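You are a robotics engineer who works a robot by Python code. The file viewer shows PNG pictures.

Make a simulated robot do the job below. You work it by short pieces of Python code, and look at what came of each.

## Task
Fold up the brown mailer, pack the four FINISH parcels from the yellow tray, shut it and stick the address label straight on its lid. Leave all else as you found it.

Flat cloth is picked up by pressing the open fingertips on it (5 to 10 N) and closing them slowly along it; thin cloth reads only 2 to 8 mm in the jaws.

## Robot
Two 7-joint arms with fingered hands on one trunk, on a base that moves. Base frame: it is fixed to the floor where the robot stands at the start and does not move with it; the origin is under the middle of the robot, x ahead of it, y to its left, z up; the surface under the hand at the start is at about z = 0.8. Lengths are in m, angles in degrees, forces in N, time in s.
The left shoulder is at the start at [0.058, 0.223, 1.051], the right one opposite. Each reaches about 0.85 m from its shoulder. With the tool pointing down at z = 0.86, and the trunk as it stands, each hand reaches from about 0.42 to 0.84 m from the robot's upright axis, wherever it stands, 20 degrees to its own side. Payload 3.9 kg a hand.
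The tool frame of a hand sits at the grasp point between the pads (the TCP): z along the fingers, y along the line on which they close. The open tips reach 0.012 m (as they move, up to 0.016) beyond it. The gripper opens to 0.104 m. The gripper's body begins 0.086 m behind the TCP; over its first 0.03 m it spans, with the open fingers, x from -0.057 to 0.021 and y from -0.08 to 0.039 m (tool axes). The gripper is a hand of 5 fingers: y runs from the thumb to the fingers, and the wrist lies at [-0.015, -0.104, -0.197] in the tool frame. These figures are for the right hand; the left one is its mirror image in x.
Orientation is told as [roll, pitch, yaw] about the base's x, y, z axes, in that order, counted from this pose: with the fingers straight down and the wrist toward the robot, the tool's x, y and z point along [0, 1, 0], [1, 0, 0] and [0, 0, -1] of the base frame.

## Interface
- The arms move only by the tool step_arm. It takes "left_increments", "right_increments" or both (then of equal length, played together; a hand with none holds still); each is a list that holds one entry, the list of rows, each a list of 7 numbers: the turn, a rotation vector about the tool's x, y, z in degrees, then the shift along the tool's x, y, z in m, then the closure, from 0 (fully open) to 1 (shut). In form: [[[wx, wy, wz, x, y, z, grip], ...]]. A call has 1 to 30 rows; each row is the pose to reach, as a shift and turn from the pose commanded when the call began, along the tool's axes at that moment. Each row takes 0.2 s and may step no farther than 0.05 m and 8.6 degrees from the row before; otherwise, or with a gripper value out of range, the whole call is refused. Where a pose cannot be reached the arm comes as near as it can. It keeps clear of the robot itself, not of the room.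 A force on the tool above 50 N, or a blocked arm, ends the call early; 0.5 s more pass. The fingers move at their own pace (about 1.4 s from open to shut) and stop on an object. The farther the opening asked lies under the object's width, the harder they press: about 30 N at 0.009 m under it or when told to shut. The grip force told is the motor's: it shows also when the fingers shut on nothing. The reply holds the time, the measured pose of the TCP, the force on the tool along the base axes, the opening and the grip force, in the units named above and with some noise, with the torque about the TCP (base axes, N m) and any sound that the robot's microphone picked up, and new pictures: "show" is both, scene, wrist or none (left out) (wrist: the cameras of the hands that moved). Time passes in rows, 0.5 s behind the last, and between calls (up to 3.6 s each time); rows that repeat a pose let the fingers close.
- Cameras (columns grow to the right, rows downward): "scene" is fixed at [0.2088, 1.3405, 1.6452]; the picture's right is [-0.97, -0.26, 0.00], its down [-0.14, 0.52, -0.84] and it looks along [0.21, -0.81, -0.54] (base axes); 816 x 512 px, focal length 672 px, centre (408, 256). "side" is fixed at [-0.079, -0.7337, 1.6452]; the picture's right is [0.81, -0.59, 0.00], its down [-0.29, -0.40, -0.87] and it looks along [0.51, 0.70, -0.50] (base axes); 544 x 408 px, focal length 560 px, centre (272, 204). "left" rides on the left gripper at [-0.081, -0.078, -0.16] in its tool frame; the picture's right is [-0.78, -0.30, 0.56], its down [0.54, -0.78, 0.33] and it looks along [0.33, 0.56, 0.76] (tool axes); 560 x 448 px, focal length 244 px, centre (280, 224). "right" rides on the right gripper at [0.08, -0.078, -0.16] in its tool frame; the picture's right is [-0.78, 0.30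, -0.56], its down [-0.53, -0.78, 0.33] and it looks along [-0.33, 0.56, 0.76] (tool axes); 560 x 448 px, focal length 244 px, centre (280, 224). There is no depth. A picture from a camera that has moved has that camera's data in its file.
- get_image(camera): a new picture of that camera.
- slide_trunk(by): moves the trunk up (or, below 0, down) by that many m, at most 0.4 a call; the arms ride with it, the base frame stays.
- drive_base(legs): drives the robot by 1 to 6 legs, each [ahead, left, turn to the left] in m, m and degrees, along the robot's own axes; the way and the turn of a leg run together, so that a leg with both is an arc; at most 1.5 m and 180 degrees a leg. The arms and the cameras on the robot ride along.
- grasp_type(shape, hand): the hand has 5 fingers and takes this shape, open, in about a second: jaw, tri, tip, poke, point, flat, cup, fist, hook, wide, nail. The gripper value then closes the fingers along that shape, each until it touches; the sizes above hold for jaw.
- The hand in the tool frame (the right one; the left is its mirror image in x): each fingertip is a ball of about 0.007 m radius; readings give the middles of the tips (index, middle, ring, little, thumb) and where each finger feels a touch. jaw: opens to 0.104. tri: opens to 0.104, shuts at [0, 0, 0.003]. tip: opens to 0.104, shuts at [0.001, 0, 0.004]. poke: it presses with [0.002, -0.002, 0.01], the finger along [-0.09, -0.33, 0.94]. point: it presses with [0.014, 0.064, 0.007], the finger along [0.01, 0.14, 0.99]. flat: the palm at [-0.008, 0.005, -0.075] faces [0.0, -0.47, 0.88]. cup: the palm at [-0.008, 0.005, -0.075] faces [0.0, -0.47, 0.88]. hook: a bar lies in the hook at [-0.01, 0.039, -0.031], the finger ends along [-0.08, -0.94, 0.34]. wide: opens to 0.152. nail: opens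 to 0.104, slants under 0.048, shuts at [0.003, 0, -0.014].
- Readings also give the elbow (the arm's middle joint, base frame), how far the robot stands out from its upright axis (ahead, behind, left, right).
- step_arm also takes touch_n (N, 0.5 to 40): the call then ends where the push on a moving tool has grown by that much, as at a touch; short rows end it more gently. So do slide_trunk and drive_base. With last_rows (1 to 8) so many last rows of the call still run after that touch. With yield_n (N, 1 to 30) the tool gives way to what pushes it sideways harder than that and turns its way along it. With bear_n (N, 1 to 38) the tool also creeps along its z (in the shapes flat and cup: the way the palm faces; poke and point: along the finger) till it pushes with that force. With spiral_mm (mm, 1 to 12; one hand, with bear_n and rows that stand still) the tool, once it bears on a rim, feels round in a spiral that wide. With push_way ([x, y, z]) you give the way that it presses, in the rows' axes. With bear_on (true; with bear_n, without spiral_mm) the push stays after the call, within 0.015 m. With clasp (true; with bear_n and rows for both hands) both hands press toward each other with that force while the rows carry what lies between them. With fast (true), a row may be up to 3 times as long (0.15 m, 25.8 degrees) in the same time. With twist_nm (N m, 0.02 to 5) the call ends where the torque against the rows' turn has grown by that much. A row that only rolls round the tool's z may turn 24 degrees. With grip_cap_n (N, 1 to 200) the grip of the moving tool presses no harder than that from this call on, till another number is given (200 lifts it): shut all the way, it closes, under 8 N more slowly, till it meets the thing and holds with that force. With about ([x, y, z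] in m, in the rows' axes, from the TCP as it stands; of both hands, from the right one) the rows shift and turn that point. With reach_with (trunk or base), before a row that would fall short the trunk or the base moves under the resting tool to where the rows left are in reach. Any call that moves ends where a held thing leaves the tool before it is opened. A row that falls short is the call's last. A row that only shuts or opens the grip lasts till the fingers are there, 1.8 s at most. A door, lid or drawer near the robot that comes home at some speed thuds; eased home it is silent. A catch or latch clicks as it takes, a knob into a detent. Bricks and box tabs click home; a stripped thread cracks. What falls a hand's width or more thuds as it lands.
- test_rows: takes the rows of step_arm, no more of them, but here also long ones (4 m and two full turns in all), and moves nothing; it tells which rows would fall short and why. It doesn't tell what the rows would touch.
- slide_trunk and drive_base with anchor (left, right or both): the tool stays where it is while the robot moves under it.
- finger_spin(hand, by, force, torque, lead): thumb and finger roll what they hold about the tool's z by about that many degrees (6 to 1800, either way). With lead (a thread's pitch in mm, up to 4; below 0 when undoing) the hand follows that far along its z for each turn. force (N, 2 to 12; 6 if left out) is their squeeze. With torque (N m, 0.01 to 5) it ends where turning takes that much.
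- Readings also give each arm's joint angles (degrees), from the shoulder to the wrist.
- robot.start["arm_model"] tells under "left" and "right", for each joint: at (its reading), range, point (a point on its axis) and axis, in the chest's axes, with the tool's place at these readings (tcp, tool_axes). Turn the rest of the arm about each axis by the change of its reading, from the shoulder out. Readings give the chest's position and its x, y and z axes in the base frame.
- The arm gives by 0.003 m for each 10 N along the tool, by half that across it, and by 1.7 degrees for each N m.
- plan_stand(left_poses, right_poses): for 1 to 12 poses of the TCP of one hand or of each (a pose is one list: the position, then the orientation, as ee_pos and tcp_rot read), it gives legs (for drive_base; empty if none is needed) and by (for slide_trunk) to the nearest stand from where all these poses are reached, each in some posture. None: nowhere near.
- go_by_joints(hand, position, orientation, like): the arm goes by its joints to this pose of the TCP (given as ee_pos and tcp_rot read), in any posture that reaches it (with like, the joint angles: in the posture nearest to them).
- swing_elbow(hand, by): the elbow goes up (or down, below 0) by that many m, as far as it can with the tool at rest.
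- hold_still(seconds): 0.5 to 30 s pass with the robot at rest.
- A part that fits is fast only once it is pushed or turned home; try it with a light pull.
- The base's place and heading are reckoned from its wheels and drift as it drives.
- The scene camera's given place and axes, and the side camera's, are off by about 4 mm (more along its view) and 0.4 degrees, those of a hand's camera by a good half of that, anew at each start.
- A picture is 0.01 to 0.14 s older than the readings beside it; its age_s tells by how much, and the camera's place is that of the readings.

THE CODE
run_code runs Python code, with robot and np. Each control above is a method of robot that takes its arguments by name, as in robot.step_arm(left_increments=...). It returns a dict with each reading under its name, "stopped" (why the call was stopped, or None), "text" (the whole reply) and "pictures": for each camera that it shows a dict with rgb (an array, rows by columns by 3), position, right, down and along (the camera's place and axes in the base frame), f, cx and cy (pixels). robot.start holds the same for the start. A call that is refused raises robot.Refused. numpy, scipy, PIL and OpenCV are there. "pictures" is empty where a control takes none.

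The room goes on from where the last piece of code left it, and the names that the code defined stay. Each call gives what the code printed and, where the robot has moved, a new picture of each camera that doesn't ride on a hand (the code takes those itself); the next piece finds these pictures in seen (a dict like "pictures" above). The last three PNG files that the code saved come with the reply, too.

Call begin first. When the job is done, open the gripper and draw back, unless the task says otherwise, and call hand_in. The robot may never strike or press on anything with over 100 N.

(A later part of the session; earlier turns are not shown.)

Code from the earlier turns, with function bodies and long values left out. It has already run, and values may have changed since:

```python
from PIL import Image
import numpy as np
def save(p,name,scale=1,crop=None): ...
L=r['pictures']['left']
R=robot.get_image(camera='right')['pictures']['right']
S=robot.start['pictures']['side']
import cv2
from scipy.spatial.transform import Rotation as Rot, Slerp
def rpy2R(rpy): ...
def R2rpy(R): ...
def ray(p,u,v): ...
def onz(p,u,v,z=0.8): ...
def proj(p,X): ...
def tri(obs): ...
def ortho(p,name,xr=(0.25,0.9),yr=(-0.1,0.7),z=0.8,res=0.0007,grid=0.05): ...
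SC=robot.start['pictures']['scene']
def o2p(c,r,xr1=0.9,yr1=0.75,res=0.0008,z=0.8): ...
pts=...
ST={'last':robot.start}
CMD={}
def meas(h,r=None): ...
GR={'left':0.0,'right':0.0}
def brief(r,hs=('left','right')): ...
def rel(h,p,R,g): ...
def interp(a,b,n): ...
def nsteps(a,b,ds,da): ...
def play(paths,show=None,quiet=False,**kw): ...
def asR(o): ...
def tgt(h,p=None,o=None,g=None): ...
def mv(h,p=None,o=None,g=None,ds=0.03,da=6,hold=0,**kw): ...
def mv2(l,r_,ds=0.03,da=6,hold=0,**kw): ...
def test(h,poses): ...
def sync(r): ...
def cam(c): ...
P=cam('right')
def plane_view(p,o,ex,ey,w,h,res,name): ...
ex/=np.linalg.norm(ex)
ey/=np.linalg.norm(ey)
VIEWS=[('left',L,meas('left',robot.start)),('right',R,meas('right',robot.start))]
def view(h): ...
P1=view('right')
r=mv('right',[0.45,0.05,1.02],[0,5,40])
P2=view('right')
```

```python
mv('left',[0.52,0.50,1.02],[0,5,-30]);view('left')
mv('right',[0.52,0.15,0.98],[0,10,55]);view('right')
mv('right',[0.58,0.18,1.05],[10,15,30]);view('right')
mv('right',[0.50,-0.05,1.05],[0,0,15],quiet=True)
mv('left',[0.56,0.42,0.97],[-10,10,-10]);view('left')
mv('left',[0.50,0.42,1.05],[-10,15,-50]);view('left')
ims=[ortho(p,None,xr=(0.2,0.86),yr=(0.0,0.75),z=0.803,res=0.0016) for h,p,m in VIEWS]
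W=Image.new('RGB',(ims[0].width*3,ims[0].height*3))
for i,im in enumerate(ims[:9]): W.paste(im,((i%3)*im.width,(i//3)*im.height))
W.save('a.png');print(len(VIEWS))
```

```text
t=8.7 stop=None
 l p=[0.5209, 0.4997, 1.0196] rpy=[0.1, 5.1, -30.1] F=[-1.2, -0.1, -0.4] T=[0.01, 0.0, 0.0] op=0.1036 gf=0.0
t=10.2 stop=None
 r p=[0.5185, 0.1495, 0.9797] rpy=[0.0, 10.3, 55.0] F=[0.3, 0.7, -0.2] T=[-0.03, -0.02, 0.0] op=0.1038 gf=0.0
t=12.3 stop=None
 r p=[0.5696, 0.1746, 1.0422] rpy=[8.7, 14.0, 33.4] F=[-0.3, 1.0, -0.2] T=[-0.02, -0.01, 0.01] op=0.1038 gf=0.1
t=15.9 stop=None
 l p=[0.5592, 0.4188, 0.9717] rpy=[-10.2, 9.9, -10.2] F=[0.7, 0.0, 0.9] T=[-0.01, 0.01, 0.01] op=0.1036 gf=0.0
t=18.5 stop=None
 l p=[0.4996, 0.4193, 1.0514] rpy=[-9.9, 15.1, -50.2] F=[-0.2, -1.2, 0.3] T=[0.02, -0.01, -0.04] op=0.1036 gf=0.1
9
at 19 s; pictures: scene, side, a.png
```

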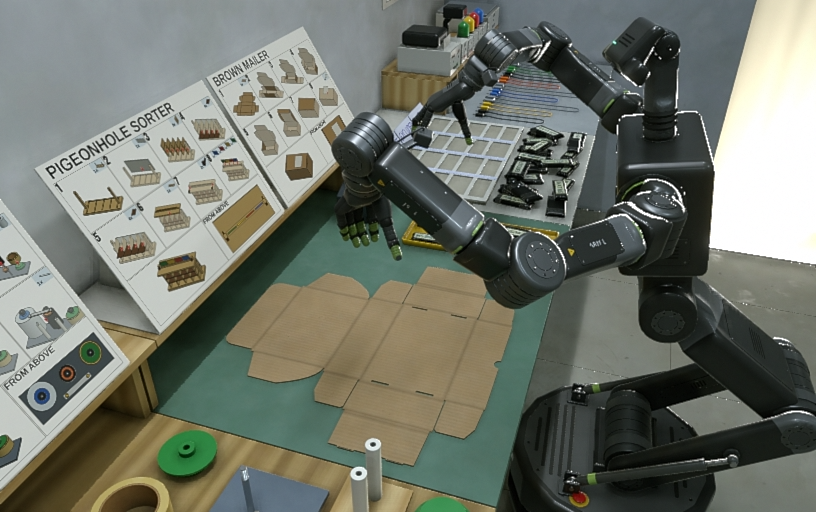

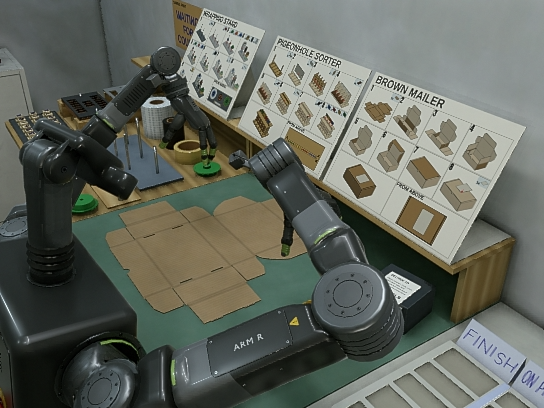

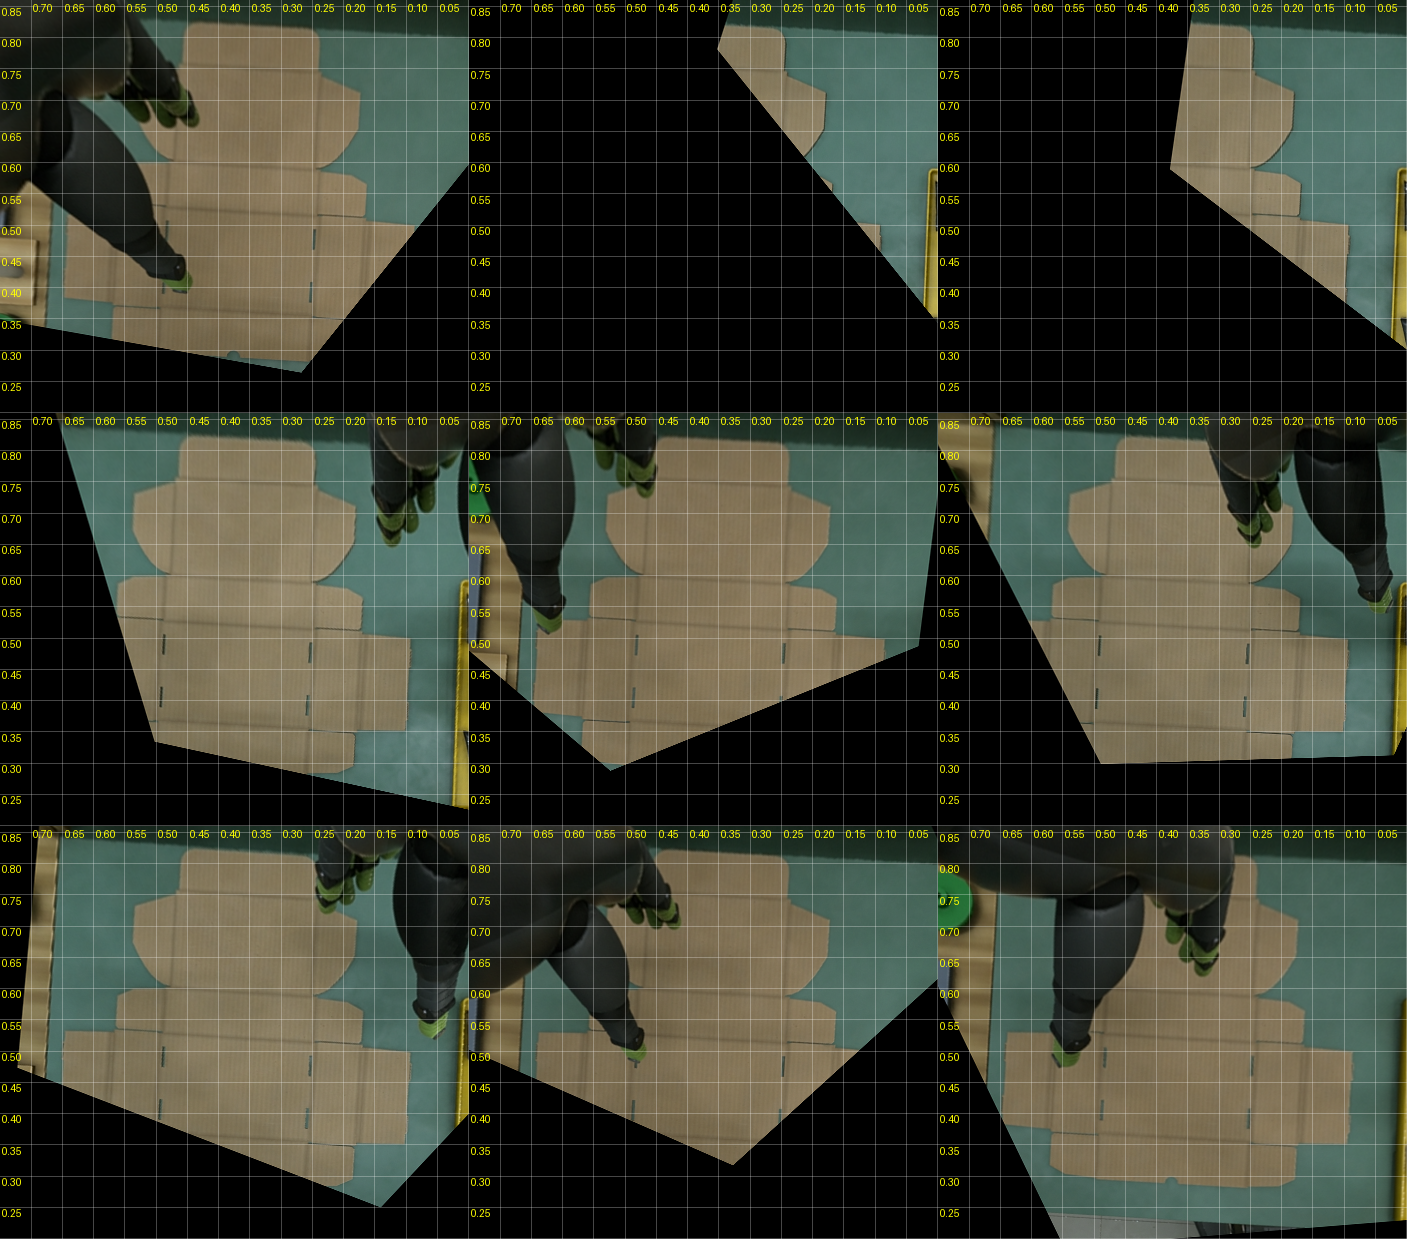

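```python
brief(ST['last'])
from scipy.optimize import least_squares
res=0.0005;xr=(0.2,0.88);yr=(0.0,0.75);ZB=0.803
ALL=[(h,p,m) for h,p,m in VIEWS]+[('scene',seen['scene'],None),('side',seen['side'],None)]
def feat(im):
    a=np.asarray(im).astype('float32');f=(a[...,0]-a[...,1])/(a.sum(-1)+30)
    return cv2.GaussianBlur(f,(0,0),1.5)
O=[ortho(p,None,xr,yr,ZB,res,grid=0) for h,p,m in ALL]
F=[feat(o) for o in O]
ref=9
# reference corner list from the scene ortho (x,y)
cand=[o2p(*q)[:2] for q in [(702,252),(697,320),(713,432),(708,495),(805,515),(795,695),(608,539),(601,644),(320,520),(313,623),(449,760),(265,222),(345,198),(365,118),(615,132),(624,215),(228,402),(226,464),(125,468),(112,650),(208,735),(332,380),(625,402),(210,662),(697,697)]]
obs=[]
hw=30;sw=50
for j,(x,y) in enumerate(cand):
    c=int((yr[1]-y)/res);r_=int((xr[1]-x)/res)
    T=F[ref][r_-hw:r_+hw,c-hw:c+hw]
    for i in range(len(ALL)):
        sub=F[i][r_-hw-sw:r_+hw+sw,c-hw-sw:c+hw+sw]
        m=cv2.matchTemplate(sub,T,cv2.TM_CCOEFF_NORMED);_,mx,_,loc=cv2.minMaxLoc(m)
        cc,rr=c-sw+loc[0],r_-sw+loc[1]
        patch=np.asarray(O[i])[rr-hw:rr+hw,cc-hw:cc+hw].sum(-1)
        thr=0.93 if j not in (6,7,8,9) else 0.75
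        if mx>thr and (patch<100).mean()<0.01 and 0<min(loc) and max(loc)<2*sw:
            X=np.array([xr[1]-rr*res,yr[1]-cc*res,ZB]);obs.append((i,j,proj(ALL[i][1],X)))
print(len(obs),[sum(o[0]==i for o in obs) for i in range(len(ALL))])
names=['left','right','scene','side']
def corr(p,d):
    A=np.array([p['right'],p['down'],p['along']]).T
    A2=A@Rot.from_rotvec(d[:3]).as_matrix()
    q=dict(p);q['position']=np.array(p['position'])+A@d[3:];q['right'],q['down'],q['along']=A2.T
    return q
def resid(v):
    D=v[:24].reshape(4,6);z=v[24];XY=v[25:].reshape(-1,2)
    cams=[corr(p,D[names.index(h)]) for h,p,m in ALL]
    e=[(proj(cams[i],[*XY[j],z])-uv)/0.5 for i,j,uv in obs]
    pr=np.concatenate([np.r_[D[k,:3]/np.radians(.25 if k<2 else .4),D[k,3:]/(.0025 if k<2 else .005)] for k in range(4)])
    return np.concatenate([np.ravel(e),pr,(XY-np.array(cand)).ravel()*1])
v0=np.r_[np.zeros(24),ZB,np.ravel(cand)]
sol=least_squares(resid,v0,loss='soft_l1',x_scale=0.01)
D=sol.x[:24].reshape(4,6);print(np.degrees(D[:,:3]).round(2),D[:,3:].round(4),sol.x[24])
e=resid(sol.x)[:2*len(obs)].reshape(-1,2)*.5
for i in range(len(ALL)):
    k=[n for n,o in enumerate(obs) if o[0]==i]
    if k: print(ALL[i][0],np.sqrt((e[k]**2).mean()).round(2),e[k].mean(0).round(2))
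```

```text
t=18.5 stop=None
 l p=[0.4996, 0.4193, 1.0514] rpy=[-9.9, 15.1, -50.2] F=[-0.2, -1.2, 0.3] T=[0.02, -0.01, -0.04] op=0.1036 gf=0.1
 r p=[0.5, -0.0513, 1.0495] rpy=[-0.1, -0.1, 15.1] F=[0.8, -0.4, 0.5] T=[-0.03, -0.01, 0.02] op=0.1038 gf=0.1
159 [14, 4, 8, 16, 16, 15, 17, 12, 16, 23, 18]
[[-0.16  0.1   0.17]
 [-0.1  -0.26  0.  ]
 [ 0.3  -0.19 -0.36]
 [-0.38 -0.    0.06]] [[-0.0004 -0.0001  0.0018]
 [ 0.0021  0.0041  0.0013]
 [-0.0001 -0.0043  0.0029]
 [ 0.0036 -0.0006 -0.0005]] 0.8029699590915164
left 0.42 [0.18 0.41]
right 0.24 [ 0.23 -0.18]
right 0.37 [-0.42  0.09]
right 0.59 [-0.11 -0.6 ]
left 2.03 [-0.6  -0.54]
right 0.77 [0.28 0.83]
right 0.35 [ 0.07 -0.05]
left 0.25 [-0.18 -0.04]
left 0.36 [ 0.29 -0.3 ]
scene 0.34 [-0.01 -0.06]
side 0.28 [-0.03  0.01]
at 19 s; pictures: none, as the robot has not moved
```

```python
DC={n:D[i].copy() for i,n in enumerate(names)}
def cam(c): return corr(robot.get_image(camera=c)['pictures'][c],DC[c])
def sn(c): return corr(seen[c],DC[c])
XY=sol.x[25:].reshape(-1,2)
print(XY.round(4))
sl=XY[[6,7,8,9]];c0=sl.mean(0);ey=(sl[2]+sl[3]-sl[0]-sl[1]);th=np.degrees(np.arctan2(-ey[0],ey[1]));print(c0,th)
def bview(p,name,c,th,xr=(-0.2,0.42),yr=(-0.32,0.32),z=ZB,res=0.0005,grid=0.02):
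    t=np.radians(th);Rz=np.array([[np.cos(t),-np.sin(t),0],[np.sin(t),np.cos(t),0],[0,0,1]])
    q=dict(p);q['position']=Rz.T@(np.array(p['position'])-[c[0],c[1],0])
    for k in('right','down','along'): q[k]=Rz.T@np.array(p[k])
    return ortho(q,name,xr,yr,z,res,grid)
CC=[corr(p,DC[h]) for h,p,m in ALL]
bview(CC[5],'a.png',c0,th);bview(CC[8],'b.png',c0,th)
```

```text
[[0.7098 0.1719]
 [0.6548 0.1755]
 [0.5643 0.1619]
 [0.5136 0.1649]
 [0.4979 0.0861]
 [0.344  0.114 ]
 [0.4786 0.2423]
 [0.3947 0.2469]
 [0.493  0.4785]
 [0.4095 0.4841]
 [0.2988 0.3735]
 [0.7312 0.5263]
 [0.751  0.4607]
 [0.8165 0.4452]
 [0.8065 0.2435]
 [0.7394 0.2348]
 [0.5856 0.5554]
 [0.5348 0.5565]
 [0.5315 0.6385]
 [0.3853 0.6476]
 [0.3172 0.5696]
 [0.6038 0.4702]
 [0.5883 0.2323]
 [0.3758 0.5676]
 [0.3505 0.1716]]
[0.44393456 0.36295363] -3.5457825802726552
at 19 s; pictures: a.png, b.png
```

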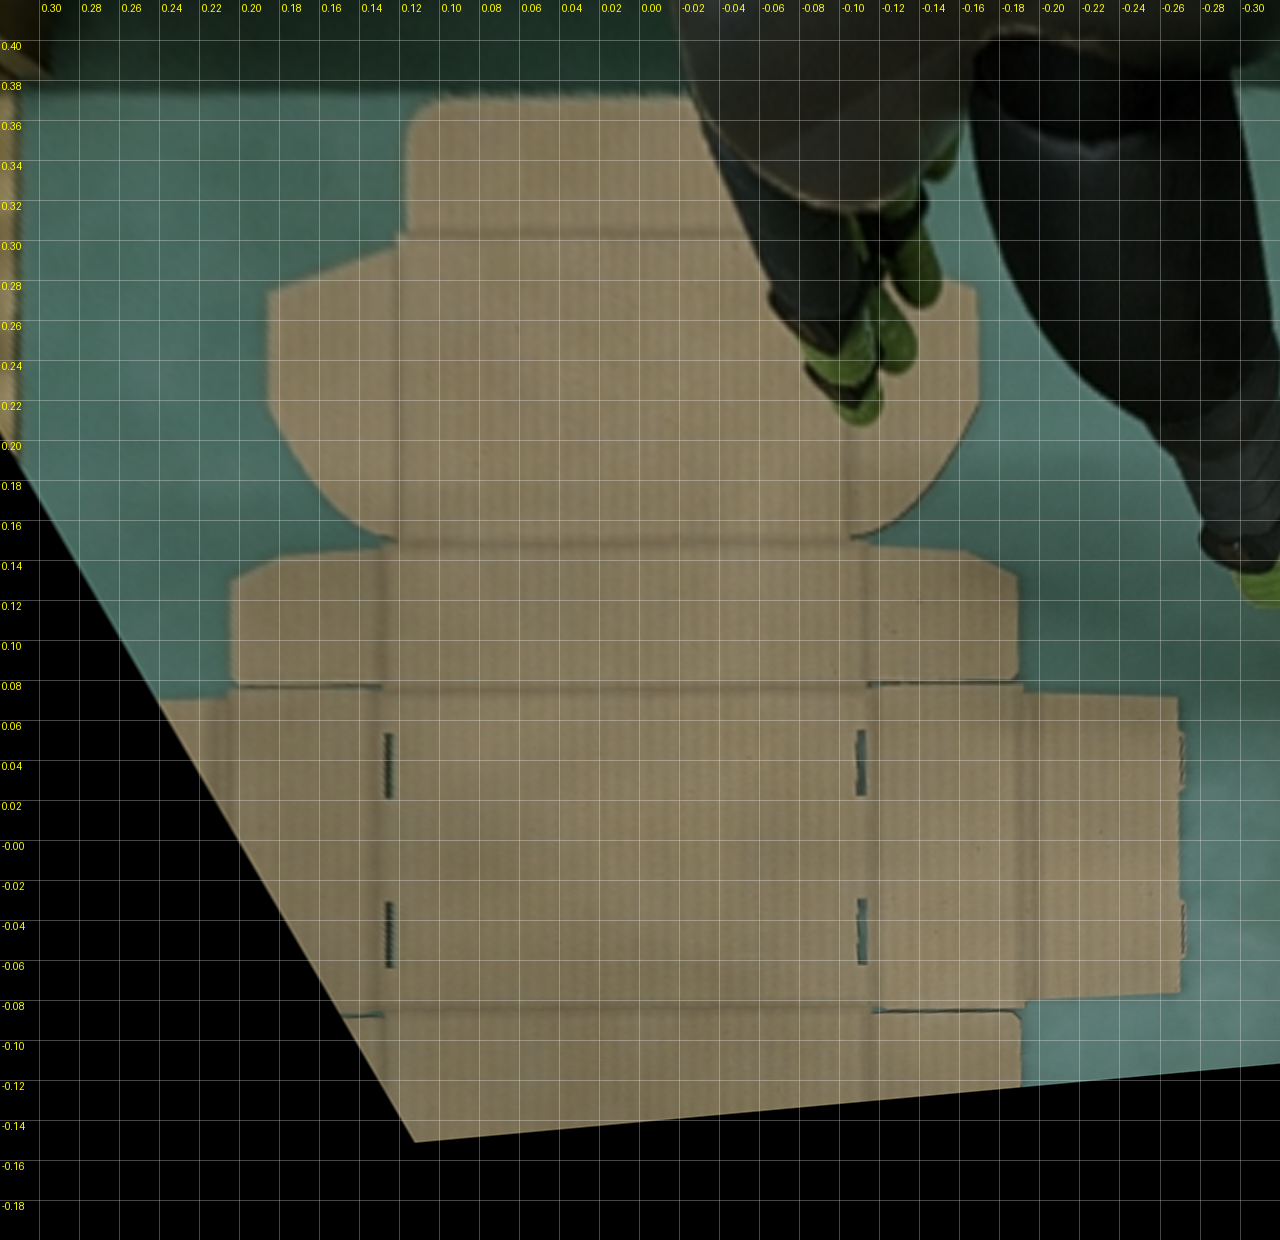

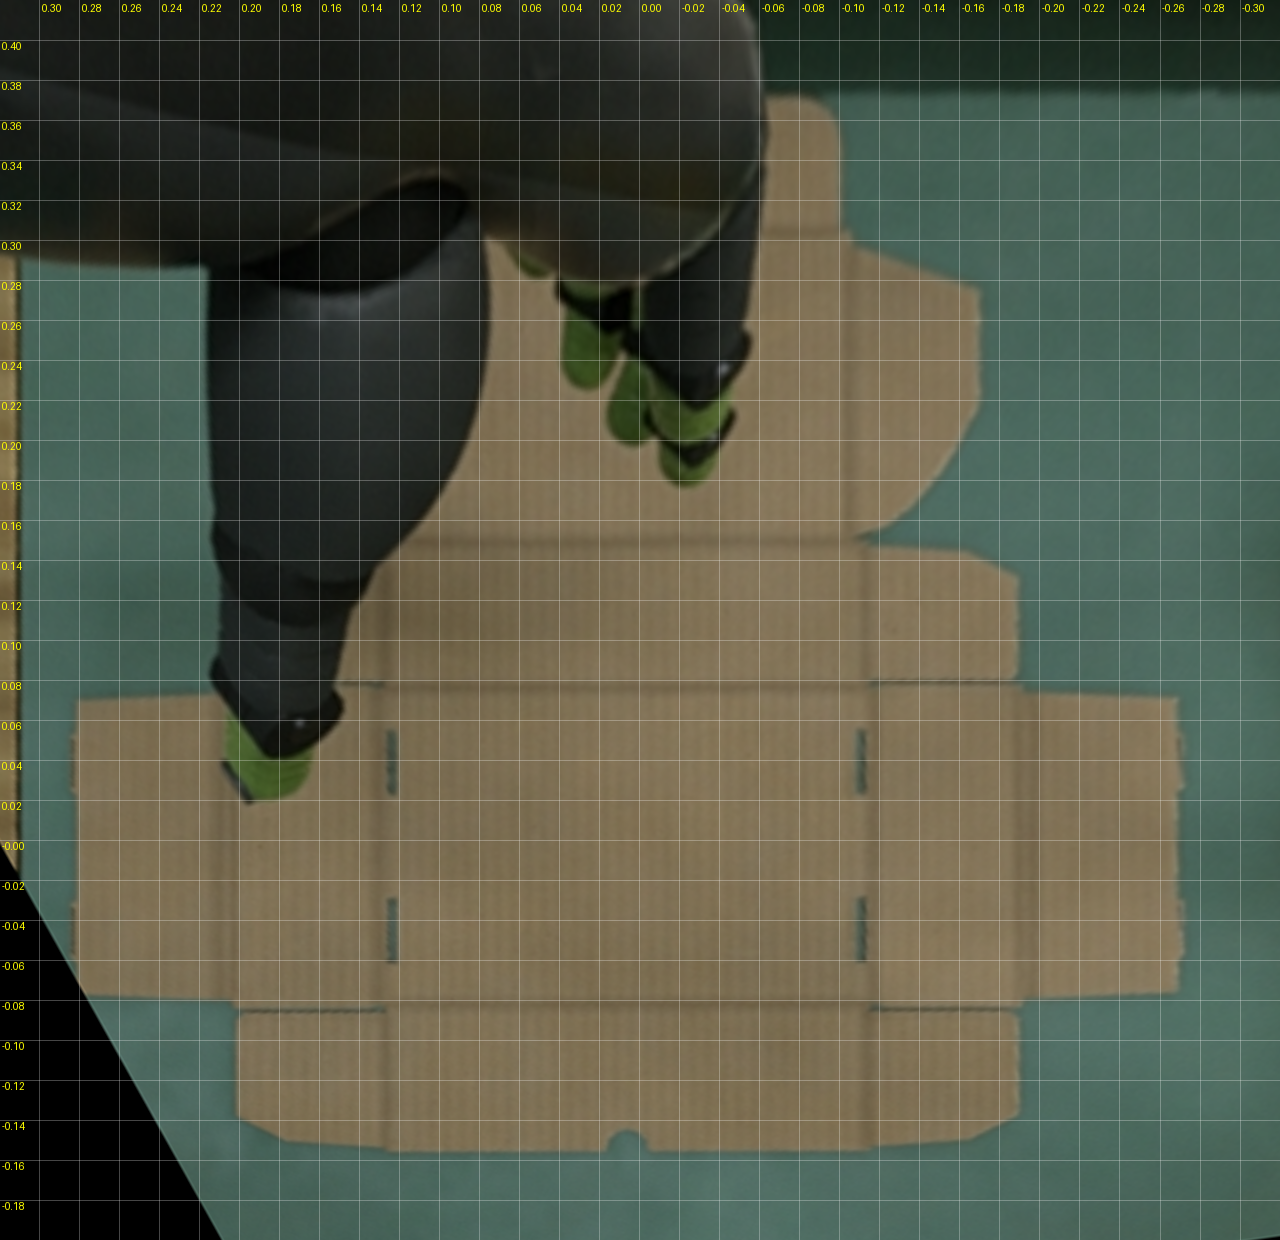

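```python
AM=robot.start['arm_model']
def fk(h,q,r=None,pts=False):
    r=r or ST['last'];m=AM[h];Rm=np.eye(3);t=np.zeros(3);P=[]
    for i in range(7):
        a=np.array(m['axis'][i]);p=np.array(m['point'][i]);P.append(Rm@p+t)
        Ri=Rot.from_rotvec(a/np.linalg.norm(a)*np.radians(q[i]-m['at'][i])).as_matrix()
        t=t+Rm@(p-Ri@p);Rm=Rm@Ri
    C=np.array(r['chest axes']).T;c=np.array(r['chest position'])
    pos=C@(Rm@np.array(m['tcp'])+t)+c;Rt=C@Rm@np.array(m['tool_axes']).T
    if pts: return pos,Rt,np.array(P)@C.T+c
    return pos,Rt
for h in('left','right'):
    p,Rt=fk(h,ST['last'][h+'_joint angles']);print(p.round(4),R2rpy(Rt).round(1),ST['last'][h+'_ee_pos'])
mv2(([0.50,0.27,1.05],[0,0,-15]),([0.50,-0.27,1.05],[0,0,15]))
r=robot.drive_base(legs=[[-0.19,0,0],[0,0.385,0],[0,0,-3.4]]);sync(r);print(r['text'])
```

```text
[0.4983 0.418  1.0523] [ -9.9  15.1 -50.2] [0.4996, 0.4193, 1.0514]
[ 0.4996 -0.0517  1.0495] [-0.1 -0.2 15.1] [0.5, -0.0513, 1.0495]
t=21.2 stop=None
 l p=[0.4984, 0.2685, 1.0509] rpy=[0.1, 0.3, -15.5] F=[0.7, 0.2, -0.9] T=[0.02, 0.02, 0.0] op=0.1036 gf=0.0
 r p=[0.5015, -0.272, 1.048] rpy=[-0.1, -0.1, 15.1] F=[0.2, -0.3, 0.0] T=[0.02, 0.01, 0.0] op=0.1038 gf=0.0
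clock: 25.3
left_ee_pos: [0.3356, 0.6147, 1.0491]
left_tcp_rot: [0.0, 0.1, -19.7]
left_wrist_force: [0.1, 0.2, -0.2]
left_torque: [0.0, -0.03, 0.02]
left_opening: 0.1036
left_grasp_force: 0.1
left_shape: jaw
left_fingertips: [[-0.0057, 0.0579, 0.0034], [0.0115, 0.0599, 0.0045], [0.0275, 0.0604, -0.0004], [0.0424, 0.0564, -0.0192], [-0.0001, -0.0594, 0.002]]
left_joint angles: [105.6, 60.6, -60.3, 108.0, 84.0, -91.3, 31.3]
left_elbow: [0.0884, 0.8688, 1.0823]
right_ee_pos: [0.2965, 0.0778, 1.0488]
right_tcp_rot: [0.1, -0.2, 10.3]
right_wrist_force: [0.6, -0.2, 1.3]
right_torque: [-0.02, 0.0, -0.02]
right_opening: 0.1038
right_grasp_force: 0.1
right_shape: jaw
right_fingertips: [[0.0054, 0.058, 0.0023], [-0.0104, 0.0592, 0.0044], [-0.0279, 0.0595, -0.0001], [-0.0432, 0.0575, -0.0191], [-0.0006, -0.0588, 0.0017]]
right_joint angles: [124.5, 63.6, -85.0, 107.4, -89.5, 80.5, -149.0]
right_elbow: [-0.0233, -0.1351, 1.1248]
trunk travel left (down, up): [-0.178, 0.213]
robot x, y, heading: [-0.1817, 0.3878, -4.7]
stands out: [0.579, 0.423, 0.577, 0.576]
chest position: [-0.1632, 0.3893, 1.0607]
chest axes: [[0.9831, -0.0821, -0.1635], [0.0831, 0.9965, -0.0004], [0.163, -0.0132, 0.9865]]
at 25 s; pictures: scene, side
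```

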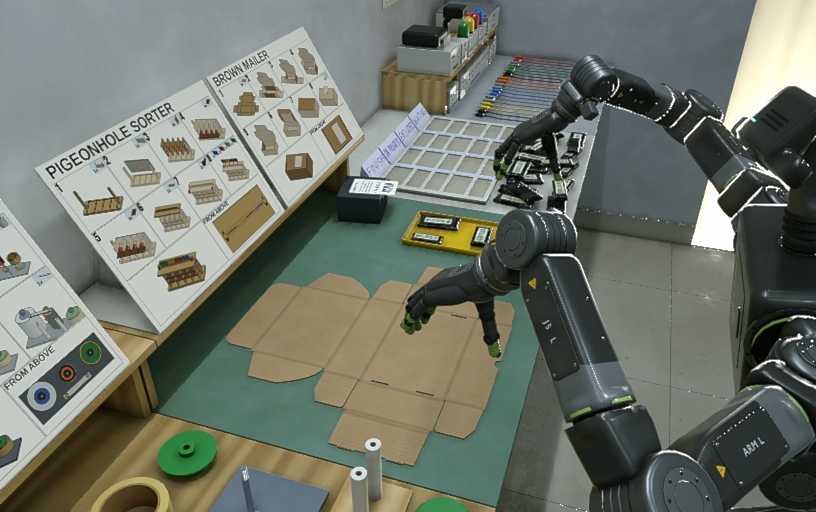

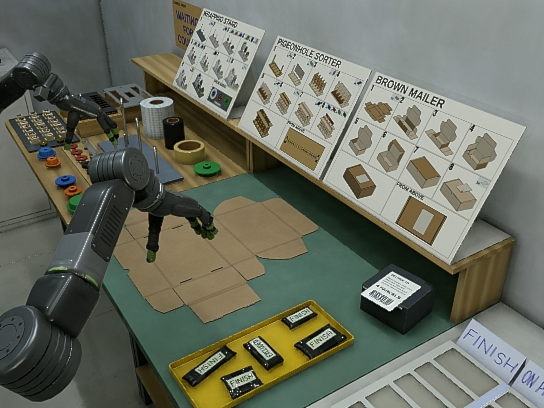

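```python
INIT={'scene':sn('scene'),'side':sn('side')}
REFcam=CC[9]
REF_O=ortho(REFcam,None,xr,yr,ZB,res,grid=0);REF_F=feat(REF_O)
def match_blank(p):
    o=ortho(p,None,xr,yr,ZB,res,grid=0);f=feat(o);A=[];B=[]
    for j,(x,y) in enumerate(XY):
        c=int((yr[1]-y)/res);r_=int((xr[1]-x)/res)
        T=REF_F[r_-hw:r_+hw,c-hw:c+hw];sub=f[r_-hw-sw:r_+hw+sw,c-hw-sw:c+hw+sw]
        m=cv2.matchTemplate(sub,T,cv2.TM_CCOEFF_NORMED);_,mx,_,loc=cv2.minMaxLoc(m)
        cc,rr=c-sw+loc[0],r_-sw+loc[1]
        patch=np.asarray(o)[rr-hw:rr+hw,cc-hw:cc+hw].sum(-1)
        if mx>0.93 and (patch<100).mean()<0.01 and 0<min(loc) and max(loc)<2*sw:
            A.append([xr[1]-r_*res,yr[1]-c*res]);B.append([xr[1]-rr*res,yr[1]-cc*res])
    return np.array(A),np.array(B)
def fit2(A,B):
    a,b=A-A.mean(0),B-B.mean(0);t=np.arctan2((a[:,0]*b[:,1]-a[:,1]*b[:,0]).sum(),(a*b).sum())
    R2=np.array([[np.cos(t),-np.sin(t)],[np.sin(t),np.cos(t)]]);tt=B.mean(0)-R2@A.mean(0)
    return np.degrees(t),tt,np.abs(A@R2.T+tt-B).max(),(B-A).mean(0),len(A)
mv2(([0.40,0.55,1.02],[0,5,-35]),([0.40,0.12,1.02],[0,5,30]))
pl,pr=cam('left'),cam('right')
Al,Bl=match_blank(pl);Ar,Br=match_blank(pr);print(fit2(Al,Bl));print(fit2(Ar,Br))
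save(pl,'l.png',2);save(pr,'r.png',2)
save(INIT['side'],'s.png',4,(0,80,260,260))
```

```text
t=26.7 stop=None
 l p=[0.4003, 0.549, 1.0205] rpy=[0.3, 5.1, -34.8] F=[-0.2, -0.4, 0.3] T=[0.02, -0.01, 0.01] op=0.1036 gf=0.1
 r p=[0.3811, 0.1108, 1.0249] rpy=[-0.2, 4.4, 26.6] F=[0.5, -0.5, -0.4] T=[0.02, -0.05, -0.01] op=0.1038 gf=0.1
(np.float64(-0.25637903496120856), array([0.00355699, 0.00056491]), np.float64(0.003957726362161074), array([ 0.005175, -0.0019  ]), 20)
(np.float64(-0.48772202726432834), array([-0.00089789,  0.00455014]), np.float64(0.0021352622852791603), array([ 0.00191667, -0.0005    ]), 18)
at 27 s; pictures: scene, side, l.png, r.png, s.png
```

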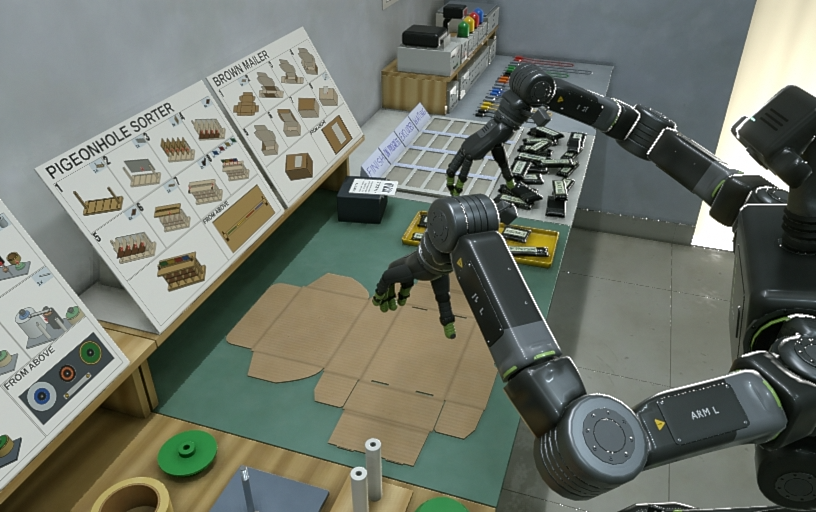

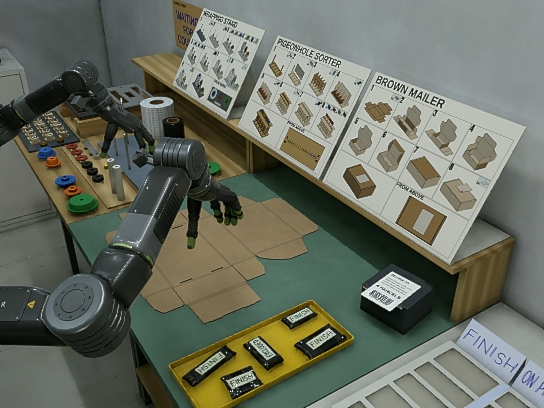

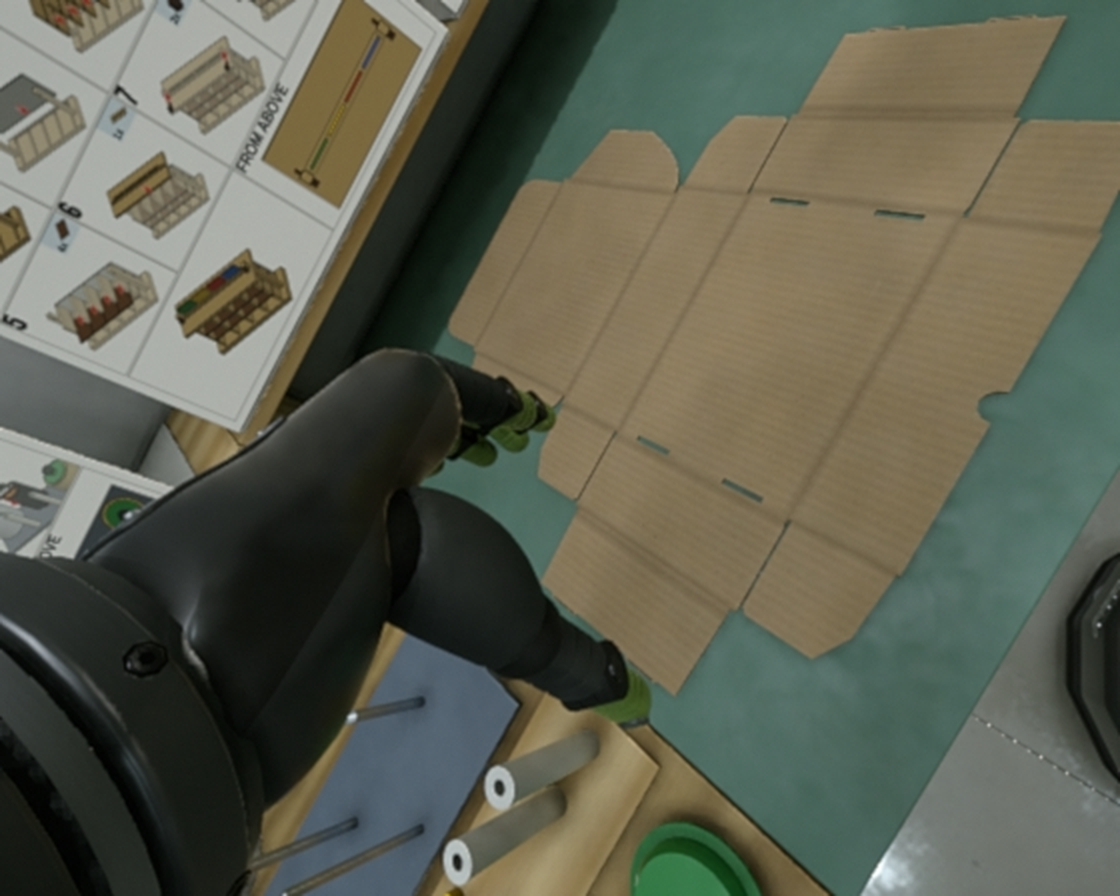

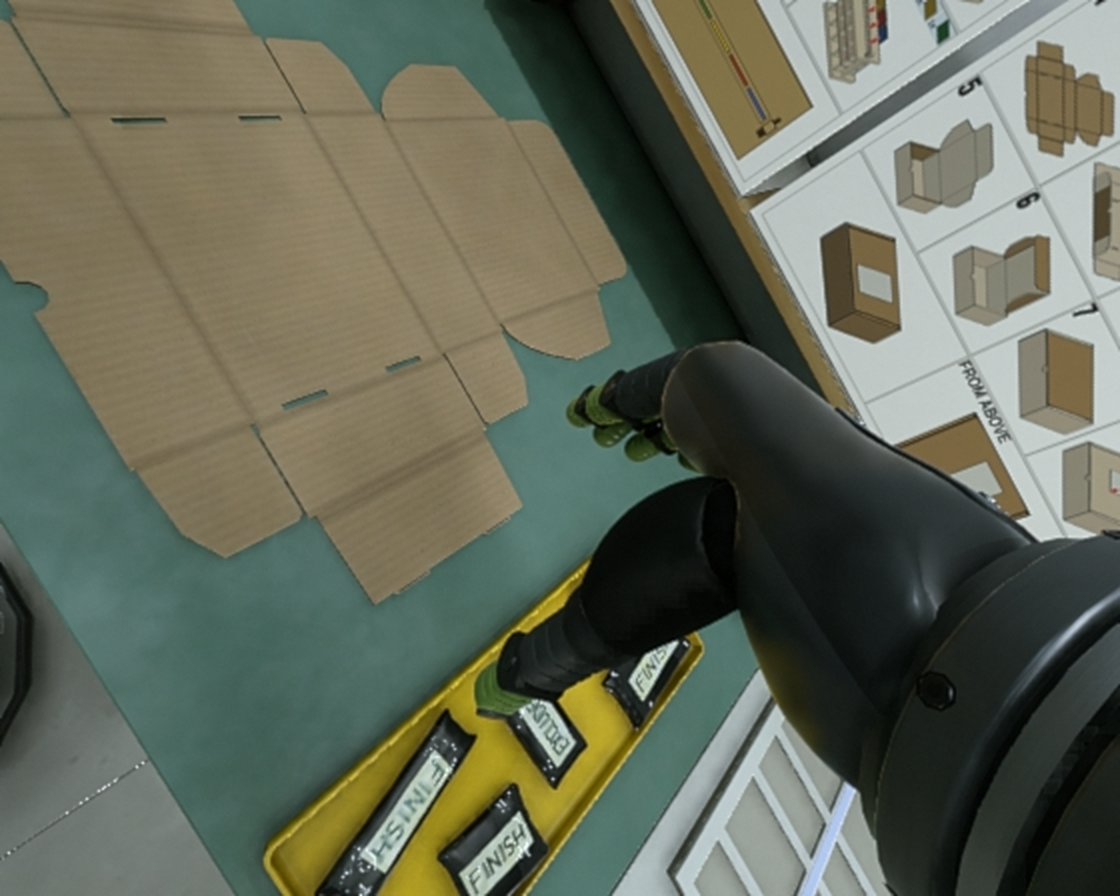

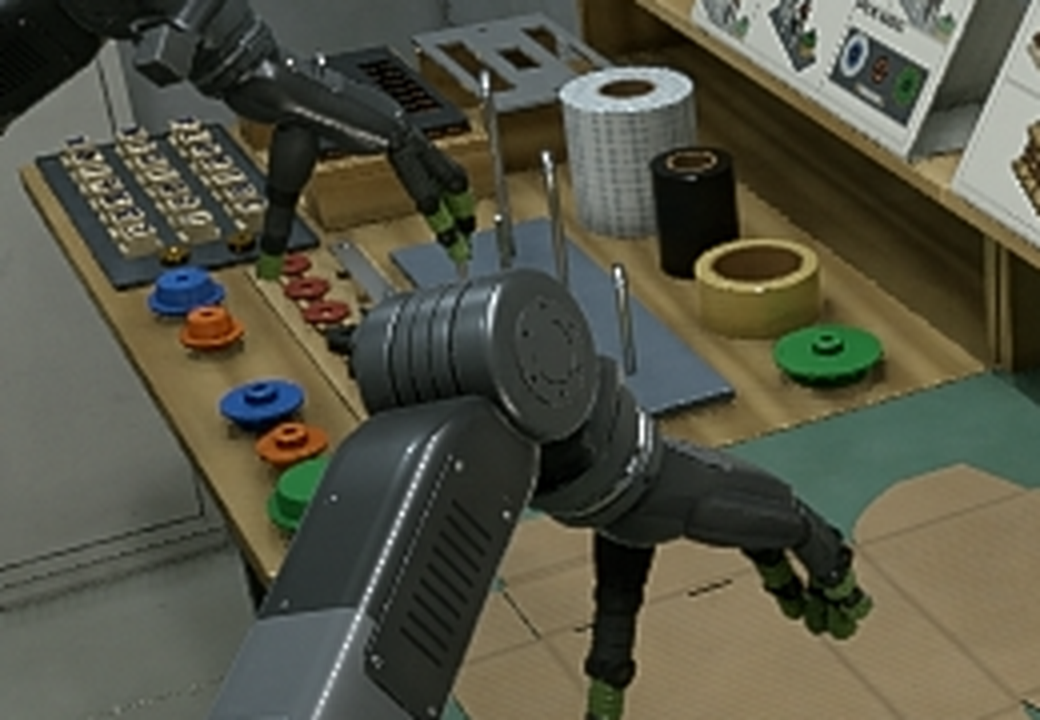

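```python
print(ST['last']['text'])
r=robot.hold_still(seconds=0.5);sync(r);brief(r);print(r['right_joint angles'])
print(test('right',[([0.40,0.12,1.02],[0,5,30])]))
for a,b in [((373,443),(112,163))]: pass
print(tri([(INIT['scene'],373,443),(pl,498/2,787/2)]),tri([(INIT['scene'],359,474),(pl,457/2,861/2)]))
for uv in [(863/2,893/2),(975/2,716/2),(1118/2,490/2)]: print(onz(pl,*uv,0.8))
for uv in [(0/2,520/2),(146/2,762/2),(235/2,893/2)]: print(onz(pr,*uv,0.8))
```

```text
clock: 26.7
left_ee_pos: [0.4003, 0.549, 1.0205]
left_tcp_rot: [0.3, 5.1, -34.8]
left_wrist_force: [-0.2, -0.4, 0.3]
left_torque: [0.02, -0.01, 0.01]
left_opening: 0.1036
left_grasp_force: 0.1
left_shape: jaw
left_fingertips: [[-0.0057, 0.0579, 0.0034], [0.0115, 0.0599, 0.0045], [0.0275, 0.0604, -0.0004], [0.0424, 0.0564, -0.0192], [-0.0001, -0.0594, 0.002]]
left_joint angles: [103.4, 45.0, -64.0, 89.8, 84.4, -88.0, 14.0]
left_elbow: [0.1553, 0.8034, 1.0816]
right_ee_pos: [0.3811, 0.1108, 1.0249]
right_tcp_rot: [-0.2, 4.4, 26.6]
right_wrist_force: [0.5, -0.5, -0.4]
right_torque: [0.02, -0.05, -0.01]
right_opening: 0.1038
right_grasp_force: 0.1
right_shape: jaw
right_fingertips: [[0.0054, 0.058, 0.0023], [-0.0104, 0.0592, 0.0044], [-0.0279, 0.0595, -0.0001], [-0.0432, 0.0575, -0.0191], [-0.0006, -0.0588, 0.0017]]
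right_joint angles: [109.8, 46.7, -73.4, 84.3, -89.4, 82.3, -172.4]
right_elbow: [0.0713, -0.0842, 1.1061]
right hand out of reach, approached as far as the arm can: row 4 (row 4: joint 7 at its end (1 is at the shoulder); short by 0.019 m and 4.0 degrees)
left joints allow a turn about the tool's z of: [80.0, -140.0]
right joints allow a turn about the tool's z of: [140.0, 0.0]
trunk travel left (down, up): [-0.178, 0.213]
robot x, y, heading: [-0.1818, 0.3877, -4.7]
stands out: [0.666, 0.422, 0.519, 0.523]
chest position: [-0.1627, 0.3859, 1.0597]
chest axes: [[0.9831, -0.0817, -0.1636], [0.0828, 0.9966, 0.0003], [0.163, -0.0138, 0.9865]]
t=27.2 stop=None
 l p=[0.4005, 0.5492, 1.0202] rpy=[0.3, 5.0, -34.7] F=[-0.3, -0.6, -0.3] T=[0.0, 0.05, -0.01] op=0.1036 gf=0.1
 r p=[0.3814, 0.1112, 1.025] rpy=[-0.2, 4.4, 26.6] F=[-0.8, -0.8, -0.4] T=[0.02, 0.0, -0.04] op=0.1038 gf=0.1
[109.8, 46.7, -73.5, 84.3, -89.4, 82.3, -172.3]
right hand would fall short: row 1 (row 1: joint 7 at its end (1 is at the shoulder); short by 0.021 m and 4.0 degrees; another posture of the arm reaches the last pose; with reach_with the robot looks for a place from which the rows are in reach)
right fingertips at the last pose, as now bent (base frame): [[0.447, 0.156, 1.012], [0.456, 0.141, 1.011], [0.465, 0.127, 1.015], [0.472, 0.114, 1.034], [0.349, 0.092, 1.023]]
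(array([0.42818916, 0.71711705, 0.91852075]), [array([-1.3, -0.8]), array([1.5, 1.3])]) (array([0.43152121, 0.77094948, 0.91595675]), [array([-1.9, -1.2]), array([1.9, 1.9])])
[0.25257967 0.67413096 0.8       ]
[0.24302184 0.55368238 0.8       ]
[0.23137222 0.40684934 0.8       ]
[0.22404755 0.26289506 0.8       ]
[0.21185429 0.10770528 0.8       ]
[0.20815105 0.01746027 0.8       ]
at 27 s; pictures: scene, side
```

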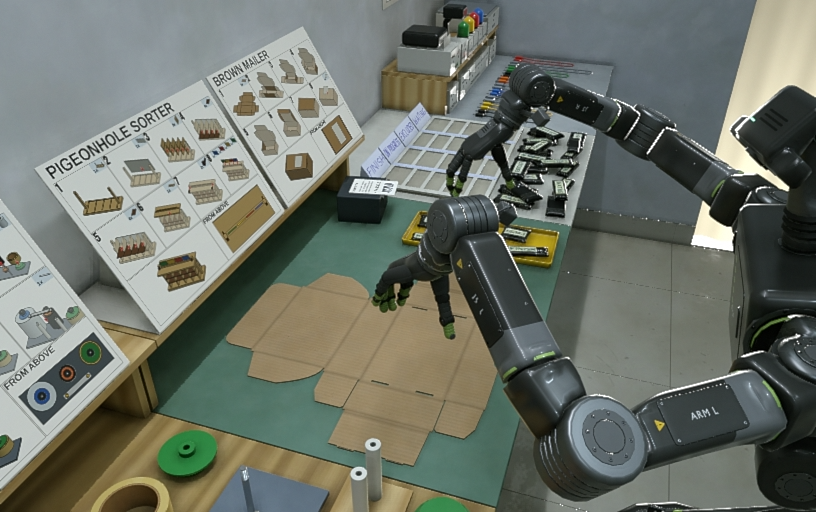

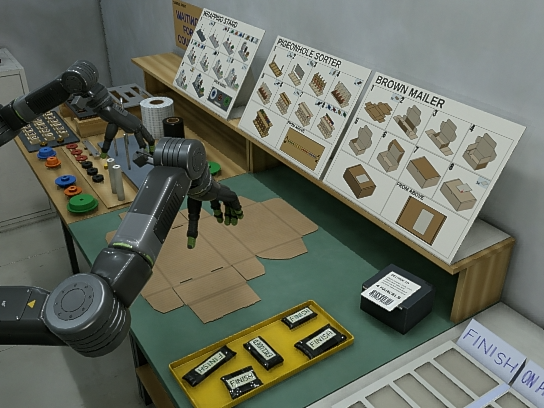

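```python
mv('right',[0.33,0.08,1.10],[0,0,10])
q=list(ST['last']['right_joint angles']);print(q)
like=q[:4]+[q[4]+180,-q[5],q[6]+180]
try:
    r=robot.go_by_joints(hand='right',position=[0.33,0.08,1.10],orientation=[0,0,10],like=like);sync(r);brief(r);print(r['right_joint angles'])
except robot.Refused as e: print(e)
```

```text
t=28.5 stop=None
 r p=[0.3287, 0.0811, 1.1] rpy=[0.1, -0.4, 9.8] F=[-0.4, 0.6, 0.3] T=[0.03, 0.0, -0.02] op=0.1038 gf=0.1
[118.3, 54.3, -70.6, 94.9, -92.9, 90.1, -152.8]
t=34.0 stop=None
 l p=[0.4016, 0.5494, 1.0199] rpy=[0.3, 5.0, -34.7] F=[-0.9, -0.6, -0.2] T=[-0.01, -0.02, -0.03] op=0.1036 gf=0.1
 r p=[0.3303, 0.0818, 1.0998] rpy=[0.2, 0.3, 10.2] F=[-0.7, 0.4, -0.3] T=[0.01, 0.01, -0.02] op=0.1038 gf=0.1
[117.0, 53.2, -67.9, 93.8, 86.6, -92.2, 26.3]
at 34 s; pictures: scene, side
```

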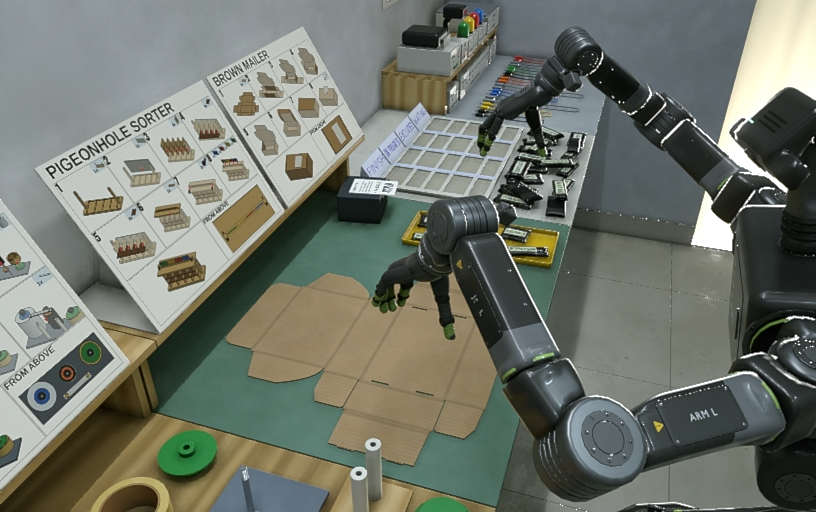

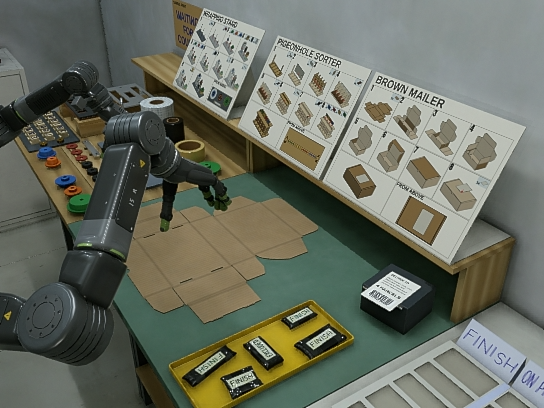

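```python
print(test('left',[([0.45,0.46,1.0],[0,-25,-85])]))
mv2(([0.45,0.46,1.0],[0,-25,-85]),([0.36,0.27,0.97],[0,0,0]))
def shape(h,s):
    r=robot.grasp_type(shape=s,hand=h);ST['last']=r;GR[h]=0.0;return r
ims=[]
for s,g in [('jaw',0),('jaw',1),('nail',0.6),('nail',1),('point',0),('poke',0),('flat',0),('hook',0),('wide',0)]:
    if ST['last']['right_shape']!=s: shape('right',s)
    r=mv('right',g=g,hold=2,quiet=True)
    print(s,g,r['right_opening'],r['right_fingertips'])
    p=cam('left');c=proj(p,meas('right')[0]+[-0.02,0,0.04])
    ims.append(Image.fromarray(p['rgb']).crop((int(c[0])-110,int(c[1])-100,int(c[0])+110,int(c[1])+100)).resize((440,400),Image.LANCZOS))
def tile(ims,n,name):
    w,h=ims[0].size;W=Image.new('RGB',(w*n,h*((len(ims)+n-1)//n)))
    for i,im in enumerate(ims): W.paste(im,((i%n)*w,(i//n)*h))
    W.save(name)
tile(ims,3,'a.png');save(p,'l.png',1.5)
```

```text
every row is in reach
left fingertips at the last pose, as now bent (base frame): [[0.447, 0.406, 1.023], [0.464, 0.407, 1.022], [0.481, 0.409, 1.026], [0.495, 0.421, 1.042], [0.444, 0.513, 0.974]]
t=37.0 stop=None
 l p=[0.4509, 0.4606, 1.0005] rpy=[-0.5, -25.1, -85.0] F=[-0.2, -0.4, 0.4] T=[-0.01, 0.0, 0.01] op=0.1036 gf=0.1
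 r p=[0.3612, 0.2675, 0.9706] rpy=[-0.4, -0.4, 0.2] F=[0.0, 1.1, 0.9] T=[0.01, -0.02, 0.0] op=0.1038 gf=0.1
jaw 0 0.1038 [[0.0054, 0.058, 0.0023], [-0.0104, 0.0592, 0.0044], [-0.0279, 0.0595, -0.0001], [-0.0432, 0.0575, -0.0191], [-0.0006, -0.0588, 0.0017]]
jaw 1 0.0 [[0.0064, 0.0046, 0.0034], [-0.0077, 0.0012, 0.0033], [-0.0263, 0.0031, 0.0003], [-0.0428, 0.0058, -0.0124], [-0.0003, 0.0003, 0.0001]]
nail 0.6 0.0415 [[0.0002, 0.0279, -0.0129], [-0.0086, -0.0046, -0.0466], [-0.0251, -0.0067, -0.055], [-0.0358, -0.009, -0.0632], [0.0009, -0.0289, -0.0149]]
nail 1 0.0 [[0.0047, 0.0037, -0.0137], [-0.0089, -0.0031, -0.0501], [-0.0253, -0.0065, -0.0583], [-0.036, -0.008, -0.0642], [0.0019, -0.0062, -0.0164]]
point 0 0.0958 [[0.0135, 0.0637, 0.0003], [-0.0106, -0.0072, -0.0565], [-0.0249, -0.0096, -0.0642], [-0.0367, -0.0103, -0.067], [0.0183, 0.0312, -0.0275]]
poke 0 0.0 [[0.0019, -0.0007, 0.0031], [-0.0092, -0.004, -0.0475], [-0.0247, -0.0069, -0.0547], [-0.0379, -0.0091, -0.061], [0.0061, -0.0036, -0.0411]]
flat 0 0.0 [[0.0119, 0.0951, -0.0228], [-0.0112, 0.1057, -0.0189], [-0.0323, 0.0957, -0.0217], [-0.0546, 0.0757, -0.0366], [0.0412, 0.0558, -0.0466]]
hook 0 0.0398 [[0.0079, 0.0323, -0.0158], [-0.0108, 0.0372, -0.0096], [-0.0281, 0.0302, -0.0163], [-0.0472, 0.0204, -0.0302], [0.0488, 0.048, -0.0422]]
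wide 0 0.1519 [[0.0069, 0.0818, -0.0141], [-0.0106, 0.0841, -0.0133], [-0.0269, 0.083, -0.0163], [-0.046, 0.0771, -0.0362], [0.0014, -0.0838, -0.0156]]
at 58 s; pictures: scene, side, a.png, l.png
```

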